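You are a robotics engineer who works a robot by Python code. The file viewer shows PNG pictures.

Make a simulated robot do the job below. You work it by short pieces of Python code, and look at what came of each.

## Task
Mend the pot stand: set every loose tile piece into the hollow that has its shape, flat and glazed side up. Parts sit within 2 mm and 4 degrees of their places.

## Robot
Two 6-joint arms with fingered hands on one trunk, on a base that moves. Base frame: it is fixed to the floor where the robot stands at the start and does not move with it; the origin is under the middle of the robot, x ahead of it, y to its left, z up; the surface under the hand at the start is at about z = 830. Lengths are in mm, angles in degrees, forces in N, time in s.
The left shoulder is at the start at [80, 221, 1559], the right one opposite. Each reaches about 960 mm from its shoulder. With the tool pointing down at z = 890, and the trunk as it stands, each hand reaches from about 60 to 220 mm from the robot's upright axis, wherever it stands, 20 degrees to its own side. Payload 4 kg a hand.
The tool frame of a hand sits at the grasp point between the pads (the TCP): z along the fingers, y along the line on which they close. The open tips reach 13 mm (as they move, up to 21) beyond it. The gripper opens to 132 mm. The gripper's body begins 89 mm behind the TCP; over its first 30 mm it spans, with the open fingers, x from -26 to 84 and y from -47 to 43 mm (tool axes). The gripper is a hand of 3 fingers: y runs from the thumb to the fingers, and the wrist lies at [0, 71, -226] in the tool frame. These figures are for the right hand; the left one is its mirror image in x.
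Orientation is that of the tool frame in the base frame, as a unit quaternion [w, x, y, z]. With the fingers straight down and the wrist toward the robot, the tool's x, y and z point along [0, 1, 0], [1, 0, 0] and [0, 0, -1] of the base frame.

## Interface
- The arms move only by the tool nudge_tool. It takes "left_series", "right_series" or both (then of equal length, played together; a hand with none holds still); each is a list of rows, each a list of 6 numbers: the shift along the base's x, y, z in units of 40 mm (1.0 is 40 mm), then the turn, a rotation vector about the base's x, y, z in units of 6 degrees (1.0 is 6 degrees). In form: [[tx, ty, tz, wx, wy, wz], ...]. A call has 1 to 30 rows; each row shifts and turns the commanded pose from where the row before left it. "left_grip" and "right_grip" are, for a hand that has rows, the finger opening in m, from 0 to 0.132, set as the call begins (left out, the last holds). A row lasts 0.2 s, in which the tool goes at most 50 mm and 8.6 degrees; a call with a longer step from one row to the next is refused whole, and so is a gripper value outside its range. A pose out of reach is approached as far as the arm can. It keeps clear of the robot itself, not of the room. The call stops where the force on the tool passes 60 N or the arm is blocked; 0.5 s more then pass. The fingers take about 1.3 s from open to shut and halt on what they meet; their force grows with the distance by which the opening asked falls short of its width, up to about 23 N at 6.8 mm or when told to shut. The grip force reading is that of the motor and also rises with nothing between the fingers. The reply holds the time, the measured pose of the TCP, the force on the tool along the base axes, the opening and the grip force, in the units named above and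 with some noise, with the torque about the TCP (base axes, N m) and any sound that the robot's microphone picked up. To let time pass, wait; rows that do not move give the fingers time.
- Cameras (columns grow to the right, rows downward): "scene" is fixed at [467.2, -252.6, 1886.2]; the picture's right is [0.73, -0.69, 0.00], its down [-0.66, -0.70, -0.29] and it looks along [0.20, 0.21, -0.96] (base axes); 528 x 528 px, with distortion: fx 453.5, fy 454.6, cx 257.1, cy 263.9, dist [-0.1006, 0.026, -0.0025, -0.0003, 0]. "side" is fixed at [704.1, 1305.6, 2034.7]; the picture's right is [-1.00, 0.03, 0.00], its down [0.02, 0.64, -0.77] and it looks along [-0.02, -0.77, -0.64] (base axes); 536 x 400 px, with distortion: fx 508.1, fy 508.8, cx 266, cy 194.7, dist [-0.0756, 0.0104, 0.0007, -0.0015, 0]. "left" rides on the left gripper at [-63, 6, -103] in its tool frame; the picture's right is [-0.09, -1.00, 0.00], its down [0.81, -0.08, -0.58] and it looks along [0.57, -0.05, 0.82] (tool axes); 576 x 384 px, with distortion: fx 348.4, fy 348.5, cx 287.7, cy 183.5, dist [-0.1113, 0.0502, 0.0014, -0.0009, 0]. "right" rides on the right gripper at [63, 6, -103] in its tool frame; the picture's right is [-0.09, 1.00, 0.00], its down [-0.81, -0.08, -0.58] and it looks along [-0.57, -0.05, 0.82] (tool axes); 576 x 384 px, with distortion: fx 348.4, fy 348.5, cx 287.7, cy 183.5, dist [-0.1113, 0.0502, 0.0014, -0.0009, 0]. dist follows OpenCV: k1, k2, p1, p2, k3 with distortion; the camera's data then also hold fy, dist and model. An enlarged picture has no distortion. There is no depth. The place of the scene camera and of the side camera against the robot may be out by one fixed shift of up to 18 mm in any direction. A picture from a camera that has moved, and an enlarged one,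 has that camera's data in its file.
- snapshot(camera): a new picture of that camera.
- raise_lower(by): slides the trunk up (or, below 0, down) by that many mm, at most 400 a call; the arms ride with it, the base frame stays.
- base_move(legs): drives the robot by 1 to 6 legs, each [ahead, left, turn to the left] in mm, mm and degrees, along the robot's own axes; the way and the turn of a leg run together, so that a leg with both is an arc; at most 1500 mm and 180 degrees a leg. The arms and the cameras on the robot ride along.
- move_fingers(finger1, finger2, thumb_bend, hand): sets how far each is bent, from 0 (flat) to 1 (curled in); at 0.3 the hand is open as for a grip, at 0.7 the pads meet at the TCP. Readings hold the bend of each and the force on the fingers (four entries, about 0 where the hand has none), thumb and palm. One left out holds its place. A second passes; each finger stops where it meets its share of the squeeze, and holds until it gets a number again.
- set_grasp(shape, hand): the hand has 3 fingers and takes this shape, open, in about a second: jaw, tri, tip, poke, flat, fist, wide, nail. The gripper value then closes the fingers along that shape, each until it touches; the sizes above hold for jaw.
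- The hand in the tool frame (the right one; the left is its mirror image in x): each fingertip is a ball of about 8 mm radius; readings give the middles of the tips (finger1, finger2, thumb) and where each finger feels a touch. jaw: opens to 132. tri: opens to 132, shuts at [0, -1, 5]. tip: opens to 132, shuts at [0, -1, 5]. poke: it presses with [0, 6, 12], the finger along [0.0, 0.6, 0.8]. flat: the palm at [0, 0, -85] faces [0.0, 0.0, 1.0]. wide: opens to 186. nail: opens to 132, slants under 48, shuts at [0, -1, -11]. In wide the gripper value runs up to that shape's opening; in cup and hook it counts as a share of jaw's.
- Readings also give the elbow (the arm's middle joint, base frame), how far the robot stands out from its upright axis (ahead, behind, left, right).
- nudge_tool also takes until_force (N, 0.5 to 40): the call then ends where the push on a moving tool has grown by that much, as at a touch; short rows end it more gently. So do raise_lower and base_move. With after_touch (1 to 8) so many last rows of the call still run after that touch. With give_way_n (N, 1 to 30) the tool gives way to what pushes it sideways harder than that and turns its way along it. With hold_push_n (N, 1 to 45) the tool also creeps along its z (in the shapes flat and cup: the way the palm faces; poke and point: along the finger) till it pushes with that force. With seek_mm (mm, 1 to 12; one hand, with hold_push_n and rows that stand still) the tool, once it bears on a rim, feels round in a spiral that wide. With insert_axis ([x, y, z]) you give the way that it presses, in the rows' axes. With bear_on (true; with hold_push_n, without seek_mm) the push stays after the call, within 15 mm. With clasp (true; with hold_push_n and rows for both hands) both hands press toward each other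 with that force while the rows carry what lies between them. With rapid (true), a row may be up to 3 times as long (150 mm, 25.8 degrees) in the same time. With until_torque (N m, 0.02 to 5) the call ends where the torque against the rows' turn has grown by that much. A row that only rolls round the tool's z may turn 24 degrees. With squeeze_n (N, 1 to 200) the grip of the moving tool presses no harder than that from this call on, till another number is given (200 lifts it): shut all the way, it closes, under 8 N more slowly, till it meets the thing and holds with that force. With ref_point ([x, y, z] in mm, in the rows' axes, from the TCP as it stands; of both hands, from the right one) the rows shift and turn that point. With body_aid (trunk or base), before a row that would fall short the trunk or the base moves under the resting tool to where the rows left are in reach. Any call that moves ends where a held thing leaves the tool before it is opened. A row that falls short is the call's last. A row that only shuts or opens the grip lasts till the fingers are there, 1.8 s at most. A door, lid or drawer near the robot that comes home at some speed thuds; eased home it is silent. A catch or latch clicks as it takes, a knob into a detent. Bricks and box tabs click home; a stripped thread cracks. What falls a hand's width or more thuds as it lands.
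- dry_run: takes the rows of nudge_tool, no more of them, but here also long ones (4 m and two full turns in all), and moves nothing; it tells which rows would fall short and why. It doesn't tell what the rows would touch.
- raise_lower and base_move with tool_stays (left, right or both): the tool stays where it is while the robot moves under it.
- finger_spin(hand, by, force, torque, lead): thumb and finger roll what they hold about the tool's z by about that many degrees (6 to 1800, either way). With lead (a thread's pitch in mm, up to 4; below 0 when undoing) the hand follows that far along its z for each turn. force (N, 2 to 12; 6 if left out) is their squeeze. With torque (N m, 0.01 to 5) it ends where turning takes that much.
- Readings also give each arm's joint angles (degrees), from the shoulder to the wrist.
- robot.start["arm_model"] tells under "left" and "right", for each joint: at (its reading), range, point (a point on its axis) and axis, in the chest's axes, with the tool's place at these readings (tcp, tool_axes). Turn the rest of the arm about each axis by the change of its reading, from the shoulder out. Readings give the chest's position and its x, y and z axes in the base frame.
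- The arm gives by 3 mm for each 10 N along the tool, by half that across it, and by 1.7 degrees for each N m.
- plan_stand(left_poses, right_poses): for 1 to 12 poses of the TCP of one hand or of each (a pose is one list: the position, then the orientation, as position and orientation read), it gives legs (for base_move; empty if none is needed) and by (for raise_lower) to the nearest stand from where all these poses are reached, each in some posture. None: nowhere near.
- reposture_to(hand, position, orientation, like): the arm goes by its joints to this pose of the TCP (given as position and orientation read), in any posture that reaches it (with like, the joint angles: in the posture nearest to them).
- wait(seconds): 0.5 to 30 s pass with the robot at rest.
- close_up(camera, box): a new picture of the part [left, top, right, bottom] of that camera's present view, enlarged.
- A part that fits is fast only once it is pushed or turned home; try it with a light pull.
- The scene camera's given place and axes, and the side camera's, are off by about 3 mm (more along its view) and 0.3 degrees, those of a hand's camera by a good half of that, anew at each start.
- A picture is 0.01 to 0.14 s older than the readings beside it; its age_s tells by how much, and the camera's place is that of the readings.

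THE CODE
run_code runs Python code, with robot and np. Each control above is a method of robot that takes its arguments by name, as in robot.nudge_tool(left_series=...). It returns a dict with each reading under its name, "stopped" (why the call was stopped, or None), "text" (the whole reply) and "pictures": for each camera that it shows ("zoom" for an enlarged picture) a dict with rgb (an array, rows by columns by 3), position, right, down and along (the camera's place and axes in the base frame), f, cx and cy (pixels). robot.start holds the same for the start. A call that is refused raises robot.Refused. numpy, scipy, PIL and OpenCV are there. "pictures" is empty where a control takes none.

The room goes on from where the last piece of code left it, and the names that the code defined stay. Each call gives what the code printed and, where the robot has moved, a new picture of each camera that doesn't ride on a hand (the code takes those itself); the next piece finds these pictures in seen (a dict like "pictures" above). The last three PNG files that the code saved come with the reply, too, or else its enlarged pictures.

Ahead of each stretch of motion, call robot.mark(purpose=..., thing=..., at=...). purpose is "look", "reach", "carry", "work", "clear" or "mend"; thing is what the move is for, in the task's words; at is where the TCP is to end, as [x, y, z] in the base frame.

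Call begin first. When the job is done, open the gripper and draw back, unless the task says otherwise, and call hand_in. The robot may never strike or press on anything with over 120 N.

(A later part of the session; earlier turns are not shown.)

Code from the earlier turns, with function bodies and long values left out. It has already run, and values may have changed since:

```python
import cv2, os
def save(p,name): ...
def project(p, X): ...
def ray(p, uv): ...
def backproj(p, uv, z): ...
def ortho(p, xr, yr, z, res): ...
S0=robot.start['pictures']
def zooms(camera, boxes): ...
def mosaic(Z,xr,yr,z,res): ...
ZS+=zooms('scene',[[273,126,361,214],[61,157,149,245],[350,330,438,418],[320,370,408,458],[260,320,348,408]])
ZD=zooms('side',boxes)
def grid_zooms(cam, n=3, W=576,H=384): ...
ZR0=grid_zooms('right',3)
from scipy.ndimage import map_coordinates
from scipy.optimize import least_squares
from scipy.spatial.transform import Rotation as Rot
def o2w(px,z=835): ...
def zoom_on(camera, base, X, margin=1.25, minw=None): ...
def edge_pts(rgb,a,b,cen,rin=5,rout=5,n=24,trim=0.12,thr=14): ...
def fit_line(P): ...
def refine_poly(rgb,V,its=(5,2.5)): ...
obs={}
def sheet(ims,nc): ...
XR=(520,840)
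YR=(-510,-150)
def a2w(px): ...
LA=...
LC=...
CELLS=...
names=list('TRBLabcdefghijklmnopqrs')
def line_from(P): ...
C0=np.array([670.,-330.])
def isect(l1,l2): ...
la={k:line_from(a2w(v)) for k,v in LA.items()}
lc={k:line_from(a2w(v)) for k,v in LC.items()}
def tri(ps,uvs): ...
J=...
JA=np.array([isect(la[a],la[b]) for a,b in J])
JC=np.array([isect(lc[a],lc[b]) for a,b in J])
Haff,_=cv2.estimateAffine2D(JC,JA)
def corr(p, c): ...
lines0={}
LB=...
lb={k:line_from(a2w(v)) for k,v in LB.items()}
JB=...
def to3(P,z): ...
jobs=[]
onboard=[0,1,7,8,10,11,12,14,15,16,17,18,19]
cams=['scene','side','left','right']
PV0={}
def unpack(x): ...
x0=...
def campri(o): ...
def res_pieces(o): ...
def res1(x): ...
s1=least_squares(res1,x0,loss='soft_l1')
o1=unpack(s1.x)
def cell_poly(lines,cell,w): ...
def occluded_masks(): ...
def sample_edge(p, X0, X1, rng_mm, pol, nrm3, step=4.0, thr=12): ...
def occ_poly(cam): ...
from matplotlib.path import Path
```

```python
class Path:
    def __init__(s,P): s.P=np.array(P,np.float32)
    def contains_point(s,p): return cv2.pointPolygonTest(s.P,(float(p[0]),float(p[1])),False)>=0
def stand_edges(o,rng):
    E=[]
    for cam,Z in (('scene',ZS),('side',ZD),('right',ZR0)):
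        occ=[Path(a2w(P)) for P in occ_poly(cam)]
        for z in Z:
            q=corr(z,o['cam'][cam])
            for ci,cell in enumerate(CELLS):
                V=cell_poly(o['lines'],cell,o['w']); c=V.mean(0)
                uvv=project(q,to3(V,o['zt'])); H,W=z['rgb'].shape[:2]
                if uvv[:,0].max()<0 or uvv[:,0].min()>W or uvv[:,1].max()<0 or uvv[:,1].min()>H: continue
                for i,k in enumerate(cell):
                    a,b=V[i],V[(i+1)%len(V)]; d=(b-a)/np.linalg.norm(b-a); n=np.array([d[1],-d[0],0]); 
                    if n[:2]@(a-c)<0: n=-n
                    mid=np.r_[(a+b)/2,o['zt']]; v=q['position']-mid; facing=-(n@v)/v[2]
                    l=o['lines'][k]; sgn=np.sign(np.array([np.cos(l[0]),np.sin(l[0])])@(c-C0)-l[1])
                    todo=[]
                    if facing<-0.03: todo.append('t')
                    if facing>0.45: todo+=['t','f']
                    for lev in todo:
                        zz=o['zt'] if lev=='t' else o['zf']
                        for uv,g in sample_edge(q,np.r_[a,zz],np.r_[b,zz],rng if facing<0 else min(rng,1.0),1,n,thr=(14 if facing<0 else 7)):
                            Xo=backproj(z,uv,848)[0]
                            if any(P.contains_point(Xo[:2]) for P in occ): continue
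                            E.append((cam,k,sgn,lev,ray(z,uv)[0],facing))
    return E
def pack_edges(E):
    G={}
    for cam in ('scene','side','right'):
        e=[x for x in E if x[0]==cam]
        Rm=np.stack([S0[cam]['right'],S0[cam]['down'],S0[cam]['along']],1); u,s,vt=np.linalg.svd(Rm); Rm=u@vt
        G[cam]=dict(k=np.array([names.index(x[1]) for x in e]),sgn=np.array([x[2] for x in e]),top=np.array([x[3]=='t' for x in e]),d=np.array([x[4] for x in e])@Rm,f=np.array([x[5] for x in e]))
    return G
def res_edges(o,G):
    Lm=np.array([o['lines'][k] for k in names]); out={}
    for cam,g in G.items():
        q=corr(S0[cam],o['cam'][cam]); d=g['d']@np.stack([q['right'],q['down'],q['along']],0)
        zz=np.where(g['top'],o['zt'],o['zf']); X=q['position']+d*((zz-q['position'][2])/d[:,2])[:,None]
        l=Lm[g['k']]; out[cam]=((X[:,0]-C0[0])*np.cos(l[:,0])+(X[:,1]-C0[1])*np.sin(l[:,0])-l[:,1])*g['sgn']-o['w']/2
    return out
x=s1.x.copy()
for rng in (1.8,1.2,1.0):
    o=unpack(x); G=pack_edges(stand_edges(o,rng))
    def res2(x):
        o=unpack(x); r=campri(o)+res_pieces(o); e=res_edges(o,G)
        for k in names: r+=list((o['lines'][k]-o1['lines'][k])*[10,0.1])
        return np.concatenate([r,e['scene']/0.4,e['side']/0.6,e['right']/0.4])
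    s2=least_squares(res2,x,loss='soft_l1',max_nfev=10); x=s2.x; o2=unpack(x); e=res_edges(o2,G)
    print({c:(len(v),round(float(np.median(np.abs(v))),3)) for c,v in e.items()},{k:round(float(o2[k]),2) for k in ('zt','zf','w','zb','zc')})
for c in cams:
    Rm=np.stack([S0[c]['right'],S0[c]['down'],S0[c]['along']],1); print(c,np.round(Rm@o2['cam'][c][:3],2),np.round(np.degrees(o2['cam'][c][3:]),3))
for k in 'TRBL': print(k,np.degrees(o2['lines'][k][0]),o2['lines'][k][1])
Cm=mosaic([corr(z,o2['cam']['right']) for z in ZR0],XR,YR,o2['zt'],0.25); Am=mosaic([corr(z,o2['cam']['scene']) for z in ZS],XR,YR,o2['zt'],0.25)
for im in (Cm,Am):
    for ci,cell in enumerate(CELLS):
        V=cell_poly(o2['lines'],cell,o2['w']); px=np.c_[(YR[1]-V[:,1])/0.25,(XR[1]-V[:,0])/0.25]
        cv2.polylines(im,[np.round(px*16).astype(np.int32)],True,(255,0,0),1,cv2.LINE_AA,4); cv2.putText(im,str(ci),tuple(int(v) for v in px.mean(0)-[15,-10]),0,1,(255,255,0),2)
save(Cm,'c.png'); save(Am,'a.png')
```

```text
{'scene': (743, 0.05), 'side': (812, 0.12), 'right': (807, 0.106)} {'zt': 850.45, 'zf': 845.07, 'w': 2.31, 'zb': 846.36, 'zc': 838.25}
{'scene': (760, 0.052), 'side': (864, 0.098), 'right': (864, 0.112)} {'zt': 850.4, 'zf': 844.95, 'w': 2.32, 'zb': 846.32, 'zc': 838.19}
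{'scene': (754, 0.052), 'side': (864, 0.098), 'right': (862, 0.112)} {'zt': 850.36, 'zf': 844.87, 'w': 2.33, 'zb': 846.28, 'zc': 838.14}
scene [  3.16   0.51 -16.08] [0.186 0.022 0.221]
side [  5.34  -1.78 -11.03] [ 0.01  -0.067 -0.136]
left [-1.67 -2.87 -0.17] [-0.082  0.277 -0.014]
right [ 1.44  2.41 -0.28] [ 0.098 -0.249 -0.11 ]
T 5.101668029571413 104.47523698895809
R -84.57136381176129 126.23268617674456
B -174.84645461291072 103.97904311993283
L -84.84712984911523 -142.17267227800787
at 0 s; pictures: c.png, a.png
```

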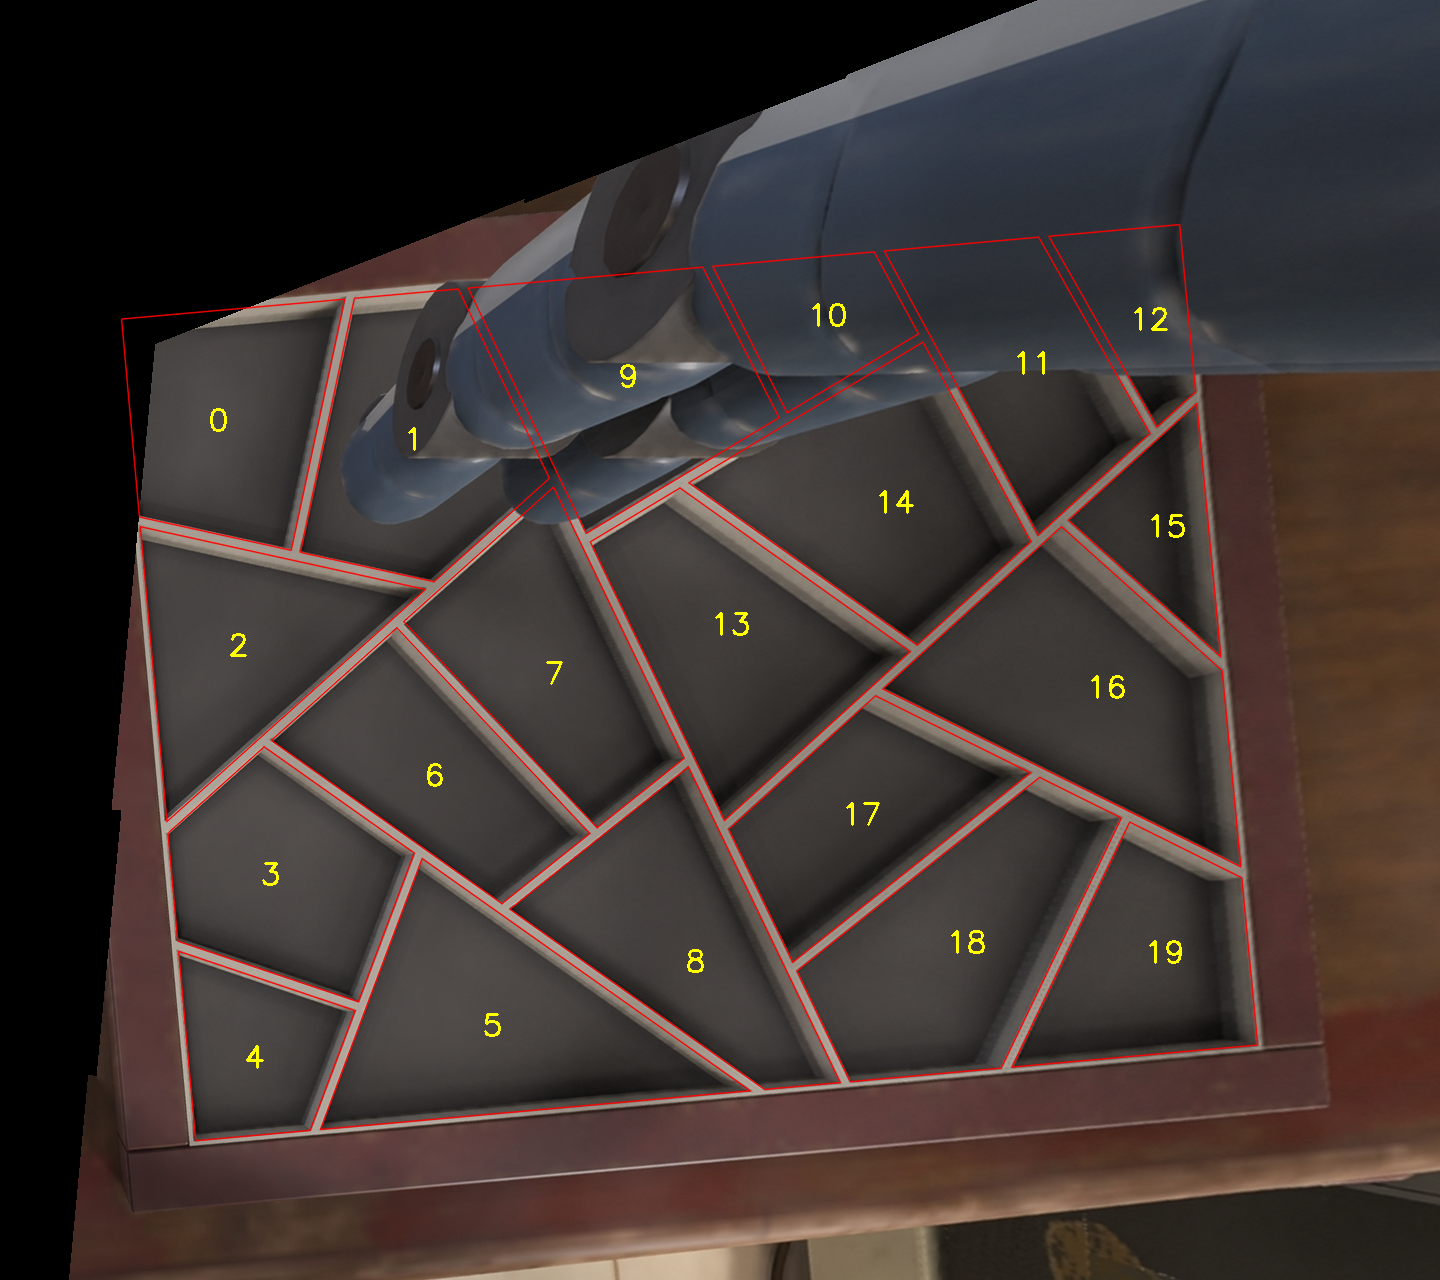

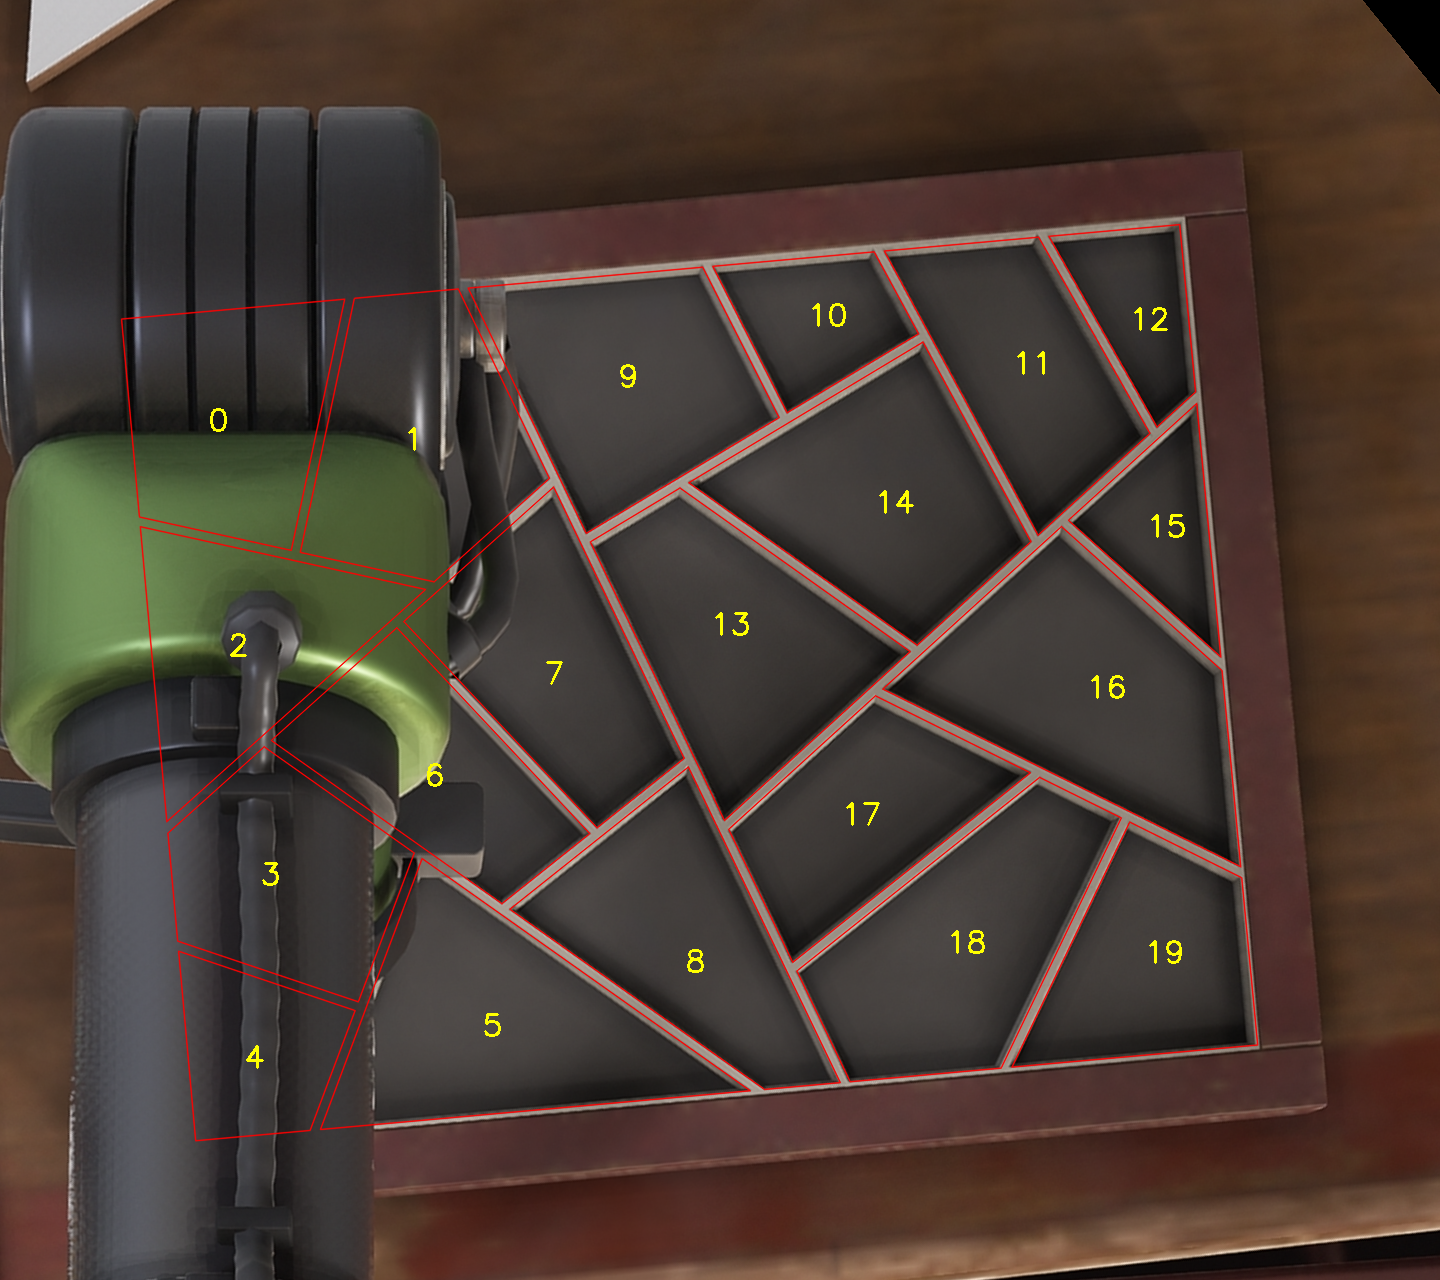

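```python
from scipy.optimize import linear_sum_assignment, linprog
def area(V): return 0.5*np.sum(V[:,0]*np.roll(V[:,1],-1)-np.roll(V[:,0],-1)*V[:,1])
def centroid(V):
    cr=V[:,0]*np.roll(V[:,1],-1)-np.roll(V[:,0],-1)*V[:,1]; return ((V+np.roll(V,-1,0))*cr[:,None]).sum(0)/(3*cr.sum())
def inset(V,d):
    V=np.asarray(V); s=np.sign(area(V)); E=np.roll(V,-1,0)-V; N=s*np.c_[-E[:,1],E[:,0]]/np.linalg.norm(E,axis=1)[:,None]
    b=(N*V).sum(1)+d
    return np.array([np.linalg.solve(np.array([N[i-1],N[i]]),[b[i-1],b[i]]) for i in range(len(V))])
def R2(a): return np.array([[np.cos(a),-np.sin(a)],[np.sin(a),np.cos(a)]])
def rigid2(A,B):
    ca,cb=A.mean(0),B.mean(0); a=A-ca; b=B-cb
    th=np.arctan2((a[:,0]*b[:,1]-a[:,1]*b[:,0]).sum(),(a*b).sum()); t=cb-R2(th)@ca
    return th,t,np.sqrt(np.mean(np.sum((A@R2(th).T+t-B)**2,1)))
HV=[cell_poly(o2['lines'],c,o2['w']) for c in CELLS]
PV={k:o2['P'][k][:,:2].copy() for k in range(20)}
X13=o2['P'][13]; c13=X13.mean(0); u,s,vt=np.linalg.svd(X13-c13); n13=vt[2]*np.sign(vt[2][2]); print('13 normal',n13,np.degrees(np.arccos(n13[2])),np.round(X13,1))
ax=np.cross(n13,[0,0,1]); R13=Rot.from_rotvec(ax/np.linalg.norm(ax)*np.arccos(n13[2])); PV[13]=(R13.apply(X13-c13)+c13)[:,:2]
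print([np.sign(area(v)) for v in HV],[np.sign(area(PV[k])) for k in PV])
cost=np.full((20,20),99.); sol={}
for k in range(20):
    for h in range(20):
        if len(PV[k])!=len(HV[h]): continue
        best=None
        Hh=HV[h] if area(HV[h])*area(PV[k])>0 else HV[h][::-1]
        for sh in range(len(Hh)):
            for cl in np.arange(0.4,2.2,0.05):
                th,t,e=rigid2(PV[k],np.roll(inset(Hh,cl),-sh,0))
                if best is None or e<best[0]: best=(e,th,t,cl,np.roll(Hh,-sh,0))
        cost[k,h]=best[0]; sol[k,h]=best
ri,cj=linear_sum_assignment(cost); match=dict(zip(ri,cj))
for k,h in match.items():
    e,th,t,cl,_=sol[k,h]; print(k,'->',h,'err %.2f clearance %.2f turn %.1f  next %.1f'%(e,cl,np.degrees(th),np.sort(cost[k])[1]),np.round(centroid(PV[k]),0),np.round(centroid(HV[h]),0),'area',round(abs(area(PV[k]))))
# thickness from the left camera
for k in (18,19):
    z,V=obs[('left',k)]; q=corr(z,o2['cam']['left']); X=backproj(q,V,o2['zb'])
    im=cv2.resize(z['rgb'],None,fx=2.5,fy=2.5,interpolation=cv2.INTER_CUBIC)
    for t in (0,7,8,9,10):
        uv=project(q,X-[0,0,t]); 
        for p_ in uv: cv2.circle(im,(int(round((p_[0]*2.5+0.75)*16)),int(round((p_[1]*2.5+0.75)*16))),24,(255,0,0),-1,cv2.LINE_AA,4)
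    save(im,f't{k}.png')
```

```text
13 normal [-0.02660888  0.2763255   0.96069568] 16.11723766188896 [[549.3 371.  842.9]
 [547.2 335.6 852.9]
 [501.5 336.3 851.8]
 [491.8 358.9 844.5]
 [507.5 383.8 838.1]]
[np.float64(-1.0), np.float64(-1.0), np.float64(-1.0), np.float64(-1.0), np.float64(-1.0), np.float64(-1.0), np.float64(-1.0), np.float64(-1.0), np.float64(-1.0), np.float64(-1.0), np.float64(-1.0), np.float64(-1.0), np.float64(-1.0), np.float64(-1.0), np.float64(-1.0), np.float64(-1.0), np.float64(-1.0), np.float64(-1.0), np.float64(-1.0), np.float64(-1.0)] [np.float64(-1.0), np.float64(-1.0), np.float64(-1.0), np.float64(-1.0), np.float64(-1.0), np.float64(-1.0), np.float64(-1.0), np.float64(-1.0), np.float64(-1.0), np.float64(-1.0), np.float64(-1.0), np.float64(-1.0), np.float64(-1.0), np.float64(-1.0), np.float64(-1.0), np.float64(-1.0), np.float64(-1.0), np.float64(-1.0), np.float64(-1.0), np.float64(-1.0)]
0 -> 9 err 0.21 clearance 1.30 turn 107.8  next 5.5 [788. 327.] [ 745. -306.] area 2769
1 -> 10 err 0.17 clearance 1.40 turn 94.6  next 4.8 [784. 249.] [ 760. -354.] area 1025
2 -> 13 err 0.10 clearance 1.45 turn 132.8  next 4.5 [929. 161.] [ 680. -334.] area 2837
3 -> 6 err 0.17 clearance 1.60 turn -171.2  next 4.6 [969.  49.] [ 648. -258.] area 2111
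4 -> 8 err 0.14 clearance 1.55 turn 170.4  next 6.3 [924. -53.] [ 606. -321.] area 2541
5 -> 0 err 0.23 clearance 1.45 turn 2.9  next 4.5 [ 964. -205.] [ 736. -207.] area 2341
6 -> 12 err 0.17 clearance 1.35 turn 117.6  next 7.9 [ 989. -282.] [ 763. -435.] area 851
7 -> 17 err 0.09 clearance 1.65 turn -65.0  next 4.2 [850.  39.] [ 636. -365.] area 2039
8 -> 1 err 0.31 clearance 1.45 turn 177.9  next 7.9 [826. -65.] [ 730. -254.] area 2713
9 -> 2 err 0.12 clearance 1.40 turn 9.0  next 11.0 [ 861. -180.] [ 679. -211.] area 2256
10 -> 16 err 0.12 clearance 1.65 turn -84.1  next 9.5 [722. 126.] [ 667. -422.] area 3294
11 -> 11 err 0.36 clearance 1.40 turn -151.1  next 4.5 [733.  25.] [ 748. -406.] area 2175
12 -> 5 err 0.34 clearance 1.85 turn 126.1  next 10.1 [620. 109.] [ 584. -274.] area 3040
13 -> 3 err 0.26 clearance 1.40 turn -107.4  next 7.7 [522. 357.] [ 621. -221.] area 2229
14 -> 14 err 0.06 clearance 1.55 turn -38.4  next 6.8 [530. 219.] [ 716. -370.] area 2905
15 -> 18 err 0.34 clearance 1.75 turn 179.5  next 8.8 [540. 106.] [ 604. -390.] area 2886
16 -> 19 err 0.08 clearance 1.55 turn 178.1  next 4.4 [550.  14.] [ 599. -438.] area 2052
17 -> 7 err 0.19 clearance 1.55 turn 124.0  next 4.3 [557. -91.] [ 675. -288.] area 2466
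18 -> 15 err 0.08 clearance 1.60 turn -0.5  next 14.0 [677. 291.] [ 708. -440.] area 869
19 -> 4 err 0.22 clearance 1.50 turn 92.6  next 4.8 [612. 312.] [ 577. -214.] area 1205
at 0 s; pictures: t18.png, t19.png
```

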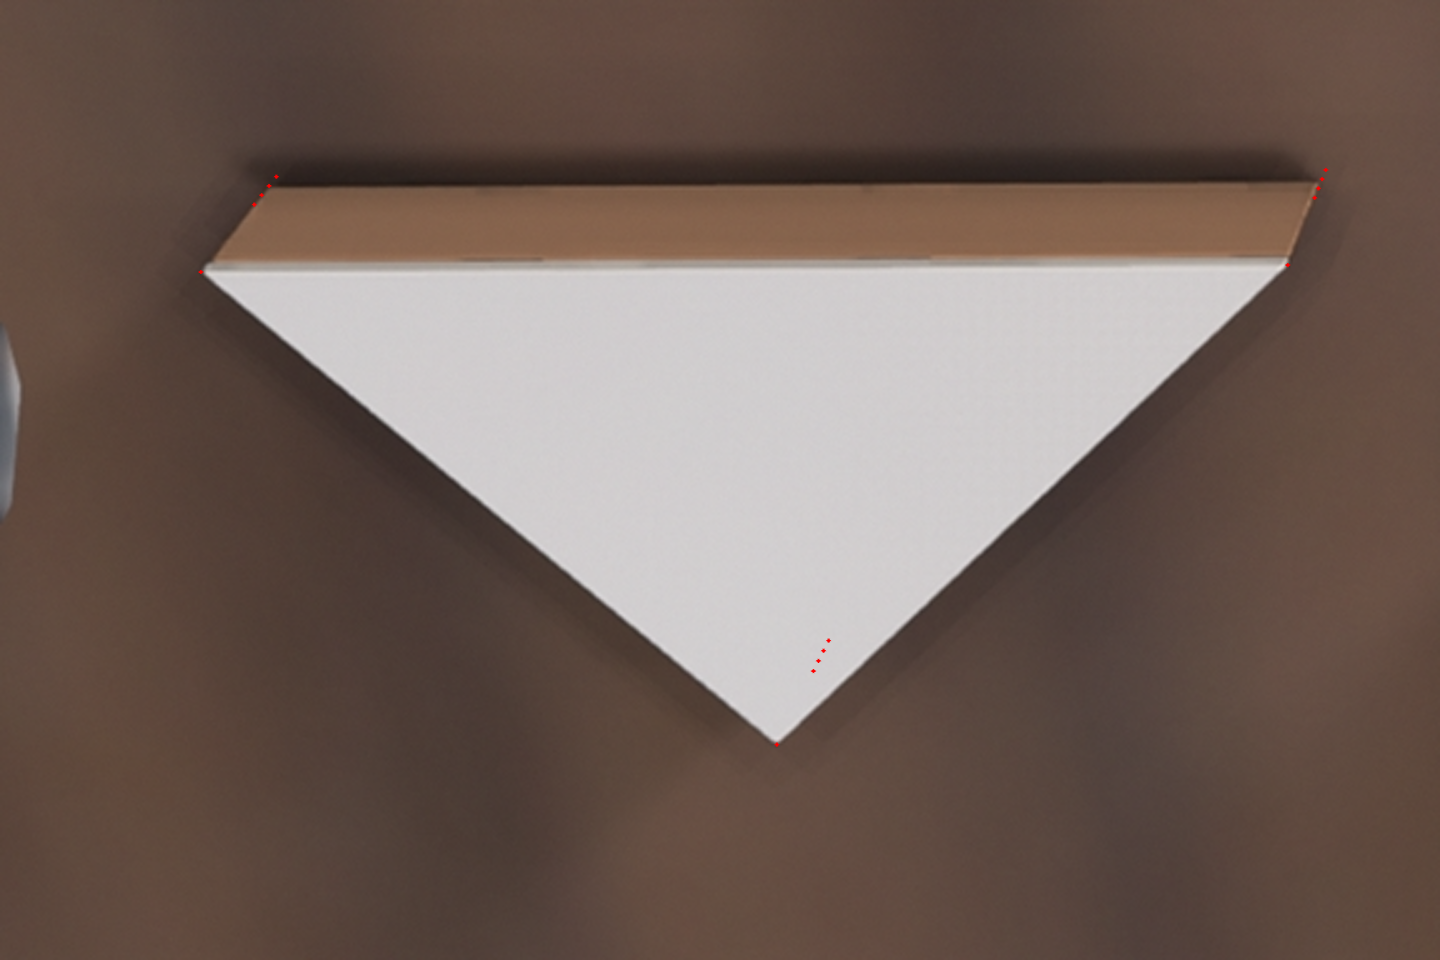

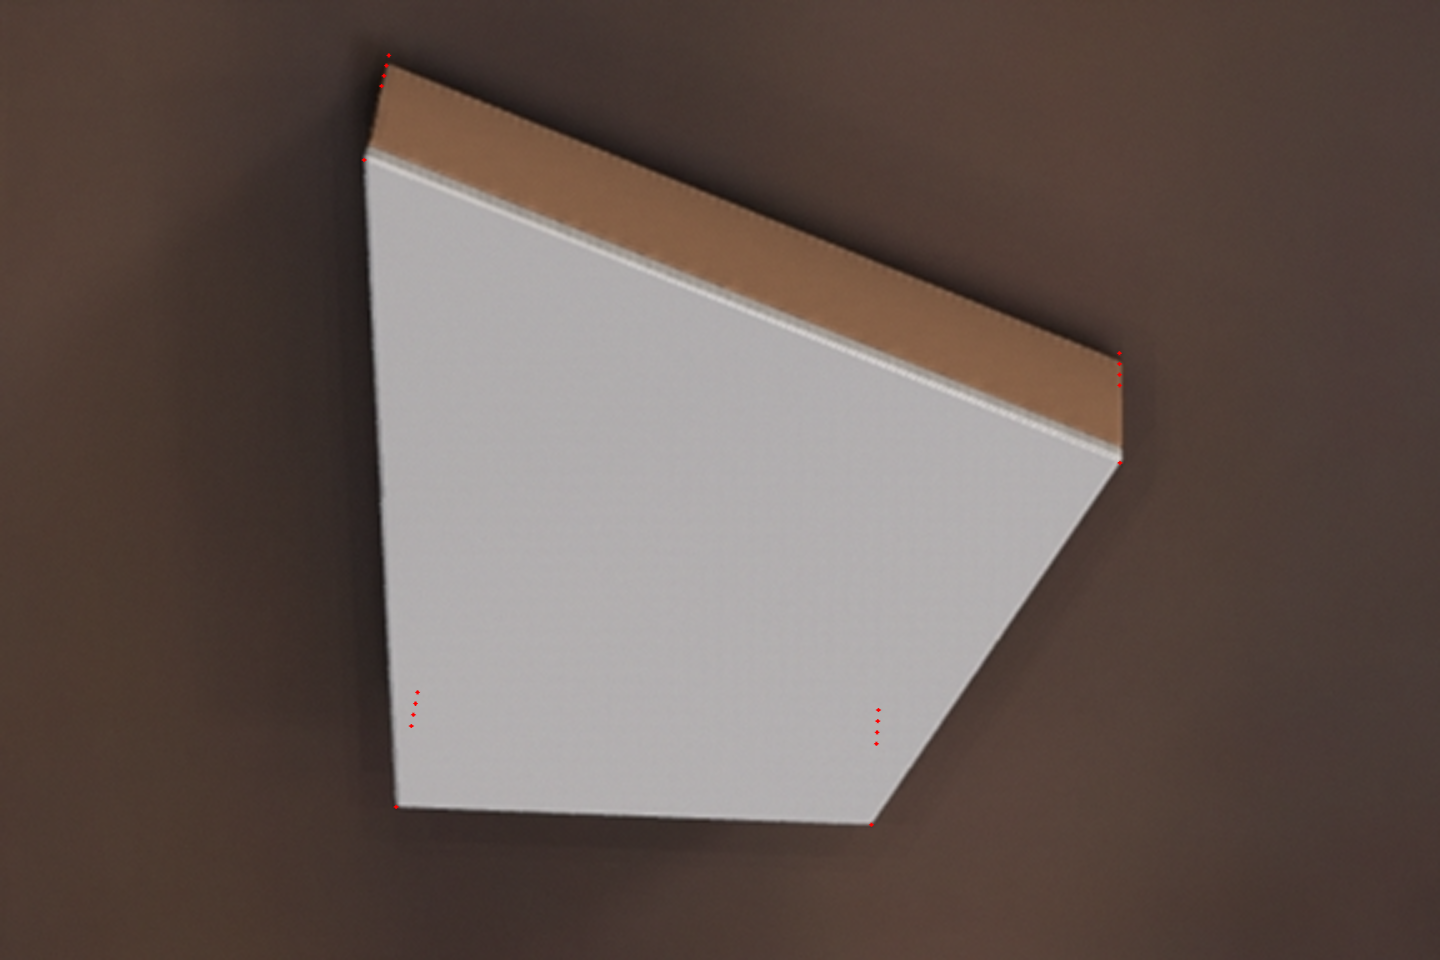

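```python
za=robot.close_up(camera='scene',box=[0,200,300,500])['pictures']['zoom']; save(cv2.resize(za['rgb'],None,fx=2,fy=2,interpolation=cv2.INTER_CUBIC),'a.png')
zb=robot.close_up(camera='side',box=[268,150,536,350])['pictures']['zoom']; save(cv2.resize(zb['rgb'],None,fx=2,fy=2,interpolation=cv2.INTER_CUBIC),'b.png')
zc=robot.close_up(camera='side',box=[90,0,358,200])['pictures']['zoom']; save(cv2.resize(zc['rgb'],None,fx=2,fy=2,interpolation=cv2.INTER_CUBIC),'c.png')
SC=corr(S0['scene'],o2['cam']['scene']); SD=corr(S0['side'],o2['cam']['side'])
print('red button',tri([SC,SD],[[116,382],[396,343]]))
print('cabinet corner',tri([SC,SD],[[370,152],[134,34]]))
print('bottle top',tri([SC,SD],[[487,257],[186,103]]))
print('sugar knob',tri([SC,SD],[[232,116],[196,266]]))
print('teapot knob',tri([SC,SD],[[103,87],[255,335]]))
print('carton cap',tri([SC,SD],[[161,22],[181,308]]))
```

```text
red button [153.4035335  133.25684142 259.88625721]
cabinet corner [ 939.06312952 -118.15630751 1378.73687659]
bottle top [ 963.46944037 -366.84013601 1079.84008318]
sugar knob [892.16884428 282.96541145 905.97200024]
teapot knob [711.83529124 552.82236363 940.54817939]
carton cap [ 897.29210828  531.15924643 1028.35418542]
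at 0 s; pictures: a.png, b.png, c.png
```

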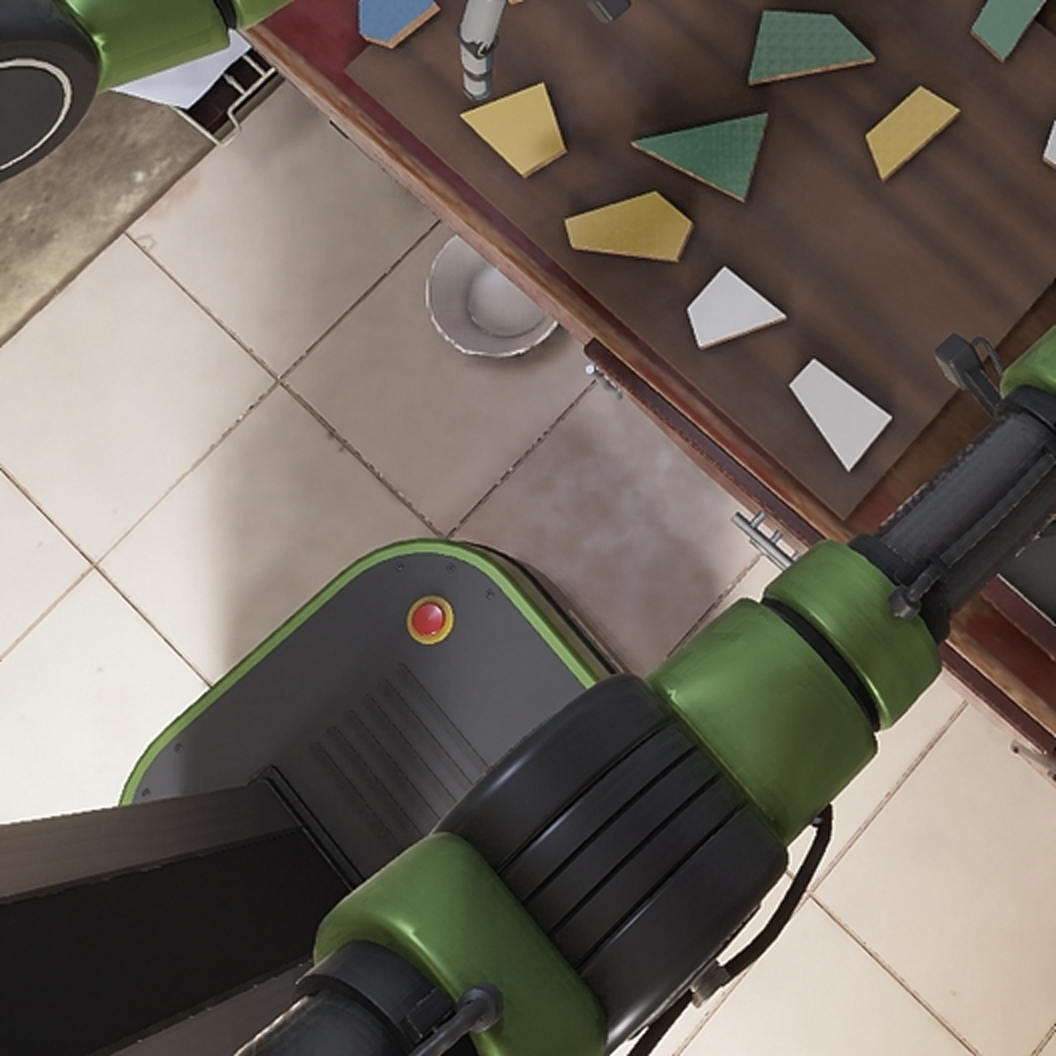

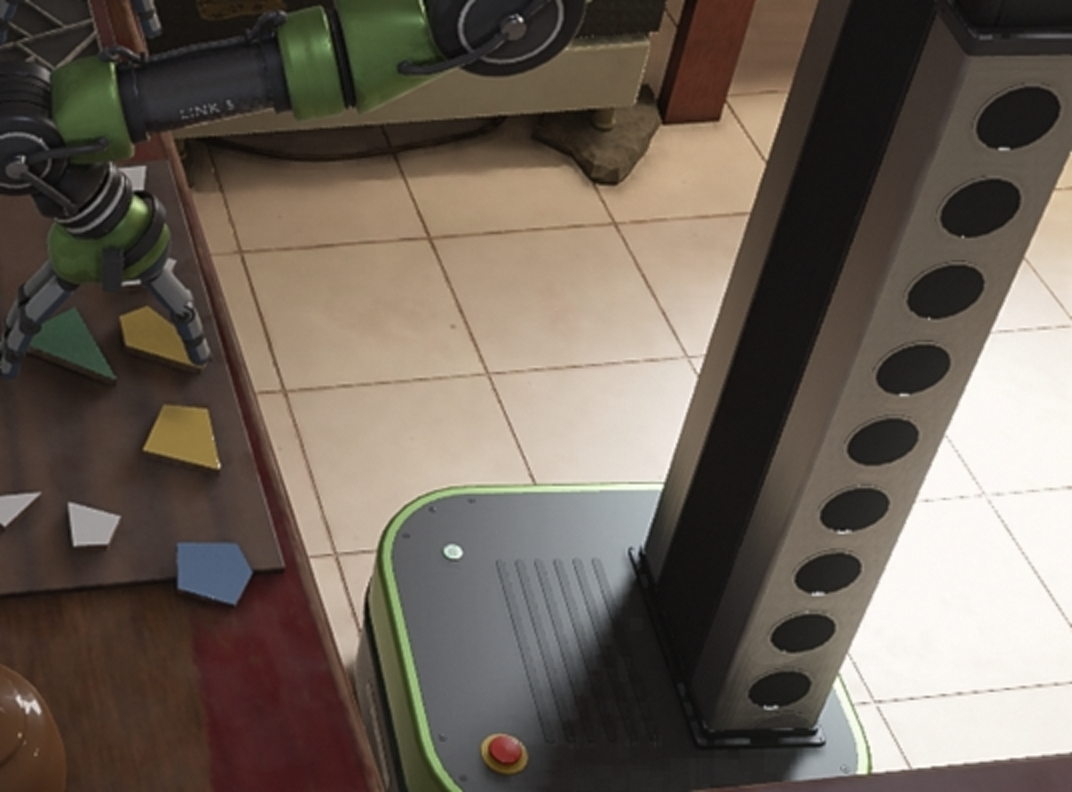

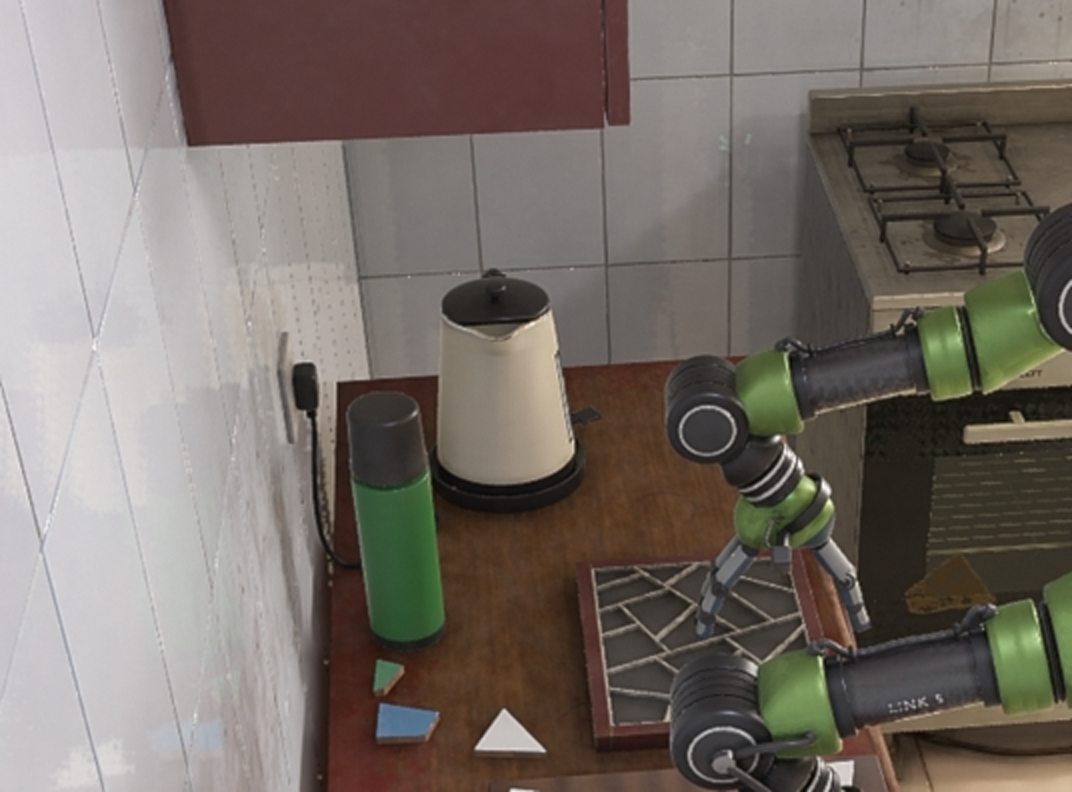

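```python
ZA=corr(za,o2['cam']['scene']); ZB=corr(zb,o2['cam']['side']); ZC=corr(zc,o2['cam']['side'])
h=lambda P: (np.array(P,float)-0.5)/2
print('base outline',np.round(backproj(ZA,h([[200,692],[380,548],[430,538],[490,562],[598,680],[122,800]]),245)))
print('base outline side',np.round(backproj(ZB,h([[470,487],[660,484],[378,550],[412,740],[868,750]]),245)))
print('base bumper',np.round(backproj(ZA,h([[520,572],[620,672]]),120)))
print('handle',np.round(backproj(ZA,h([[735,516],[790,565]]),730)),'drawer',np.round(backproj(ZA,h([[586,347],[790,545]]),780)))
print('bowl',np.round(backproj(ZA,h([[426,295],[495,357],[495,292]]),50)))
print('counter front',np.round(backproj(ZA,h([[250,35],[560,315],[1050,730]]),825)))
print('wall',np.round(backproj(SC,project(S0['scene'],o2w([(310,102),(700,58),(1190,1)])),829.5)))
print('wallcab',np.round(backproj(ZC,h([[188,146],[630,124]]),1380)), np.round(backproj(SC,[[370,152],[528,270]],1380)))
print('bottle foot',np.round(backproj(SC,project(S0['scene'],o2w([(1352,100),(1415,170),(1476,115)])),832)))
print('tin',tri([SC,SD],[[201,73],[187,289]]),'kettle',tri([SC,ZC],[[540,400],h([495,285])]))
AM=robot.start['arm_model']
def rotm(a,th):
    K=np.array([[0,-a[2],a[1]],[a[2],0,-a[0]],[-a[1],a[0],0]]); return np.eye(3)+np.sin(th)*K+(1-np.cos(th))*K@K
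JI=[0,1,3,4,5,6]
ARM={}
for hnd in ('left','right'):
    m=AM[hnd]; ax_=np.array(m['axis'])[JI]; ax_/=np.linalg.norm(ax_,axis=1)[:,None]
    Rt=np.array(m['tool_axes']).T; u,s,vt=np.linalg.svd(Rt)
    ARM[hnd]=dict(q0=np.array(m['at'])[JI],rng=np.array(m['range'])[JI],pt=np.array(m['point'])[JI],ax=ax_,tcp=np.array(m['tcp']),R=u@vt)
def fk(hnd,q,full=False):
    a=ARM[hnd]; R=np.eye(3); t=np.zeros(3); pts=[]; axs=[]
    for i in range(6):
        pts.append(R@a['pt'][i]+t); axs.append(R@a['ax'][i])
        Ri=rotm(a['ax'][i],np.radians(q[i]-a['q0'][i])); t=t+R@(a['pt'][i]-Ri@a['pt'][i]); R=R@Ri
    if full: return R@a['tcp']+t,R@a['R'],np.array(pts),np.array(axs)
    return R@a['tcp']+t,R@a['R']
print(fk('right',ARM['right']['q0'],True))
print(fk('right',[0,0,0,0,0,0],True))
print(fk('right',[0,90,0,0,0,0],True))
```

```text
base outline [[ -65.  244.  245.]
 [ 158.  231.  245.]
 [ 203.  203.  245.]
 [ 233.  140.  245.]
 [ 239.  -30.  245.]
 [-183.  213.  245.]]
base outline side [[ 105. -243.  245.]
 [-123. -243.  245.]
 [ 232. -150.  245.]
 [ 240.  105.  245.]
 [-237.  128.  245.]]
base bumper [[232. 138. 120.]
 [244. -23. 120.]]
handle [[ 457.  -77.  730.]
 [ 463. -132.  730.]] drawer [[ 460.   83.  780.]
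 [ 472. -127.  780.]]
bowl [[352. 494.  50.]
 [364. 374.  50.]
 [416. 438.  50.]]
counter front [[ 432.  426.  825.]
 [ 462.   99.  825.]
 [ 516. -338.  825.]]
wall [[ 982.  291.  830.]
 [1007.   59.  830.]
 [1039. -233.  830.]]
wallcab [[1097. -285. 1380.]
 [ 733. -325. 1380.]] [[ 774. -136. 1380.]
 [ 796. -367. 1380.]]
bottle foot [[ 979. -329.  832.]
 [ 937. -366.  832.]
 [ 969. -402.  832.]]
tin [903.01971554 405.62253836 949.07219449] kettle [ 854.58949562 -607.31493109 1081.84909927]
(array([ 593.4, -220.8, -611.5]), array([[ 2.99991898e-07,  9.99982000e-01,  5.99989197e-03],
       [ 9.99999995e-01,  2.99991898e-07, -9.99981995e-05],
       [-9.99981995e-05,  5.99989197e-03, -9.99981995e-01]]), array([[ 7.400e+01, -2.208e+02,  1.040e+02],
       [ 7.440e+01, -2.208e+02,  4.000e-01],
       [ 3.395e+02, -2.208e+02, -2.675e+02],
       [ 4.368e+02, -2.208e+02, -3.303e+02],
       [ 6.628e+02, -2.208e+02, -3.854e+02],
       [ 6.181e+02, -2.208e+02, -4.393e+02]]), array([[ 3.59997667e-03,  0.00000000e+00, -9.99993520e-01],
       [ 0.00000000e+00, -1.00000000e+00,  0.00000000e+00],
       [ 0.00000000e+00, -1.00000000e+00,  0.00000000e+00],
       [ 9.71509108e-01,  0.00000000e+00, -2.37002222e-01],
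       [ 9.99999995e-05, -9.99999995e-01,  0.00000000e+00],
       [-6.38185558e-01, -9.99977371e-05, -7.69882578e-01]]))
(array([ 168.53696673, -220.75383068, -934.65746175]), array([[-5.74920662e-05,  7.63866207e-01,  6.45374631e-01],
       [ 9.99999995e-01, -1.02807844e-05,  1.01251593e-04],
       [ 8.39776280e-05,  6.45374634e-01, -7.63866202e-01]]), array([[ 7.40000000e+01, -2.20800000e+02,  1.04000000e+02],
       [ 7.44000000e+01, -2.20800000e+02,  4.00000000e-01],
       [ 1.13658751e+02, -2.20800000e+02, -3.74442861e+02],
       [ 7.60910628e+01, -2.20800000e+02, -4.83986454e+02],
       [ 7.69367218e+01, -2.20800000e+02, -7.16604800e+02],
       [ 7.71574680e+01, -2.20788728e+02, -7.86628019e+02]]), array([[ 3.59997667e-03,  0.00000000e+00, -9.99993520e-01],
       [ 0.00000000e+00, -1.00000000e+00,  0.00000000e+00],
       [ 0.00000000e+00, -1.00000000e+00,  0.00000000e+00],
       [ 3.49630019e-03,  0.00000000e+00, -9.99993888e-01],
       [ 2.40397460e-05, -9.99999995e-01, -9.70674534e-05],
       [ 3.37451156e-03,  6.09688422e-05, -9.99994304e-01]]))
(array([1009.45746175, -220.75383068,   94.53696673]), array([[-8.39776280e-05, -6.45374634e-01,  7.63866202e-01],
       [ 9.99999995e-01, -1.02807844e-05,  1.01251593e-04],
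       [-5.74920662e-05,  7.63866207e-01,  6.45374631e-01]]), array([[ 7.40000000e+01, -2.20800000e+02,  1.04000000e+02],
       [ 7.44000000e+01, -2.20800000e+02,  4.00000000e-01],
       [ 4.49242861e+02, -2.20800000e+02,  3.96587509e+01],
       [ 5.58786454e+02, -2.20800000e+02,  2.09106279e+00],
       [ 7.91404800e+02, -2.20800000e+02,  2.93672182e+00],
       [ 8.61428019e+02, -2.20788728e+02,  3.15746797e+00]]), array([[ 3.59997667e-03,  0.00000000e+00, -9.99993520e-01],
       [ 0.00000000e+00, -1.00000000e+00,  0.00000000e+00],
       [ 0.00000000e+00, -1.00000000e+00,  0.00000000e+00],
       [ 9.99993888e-01,  0.00000000e+00,  3.49630019e-03],
       [ 9.70674534e-05, -9.99999995e-01,  2.40397460e-05],
       [ 9.99994304e-01,  6.09688422e-05,  3.37451156e-03]]))
at 0 s; pictures: none, as the robot has not moved
```

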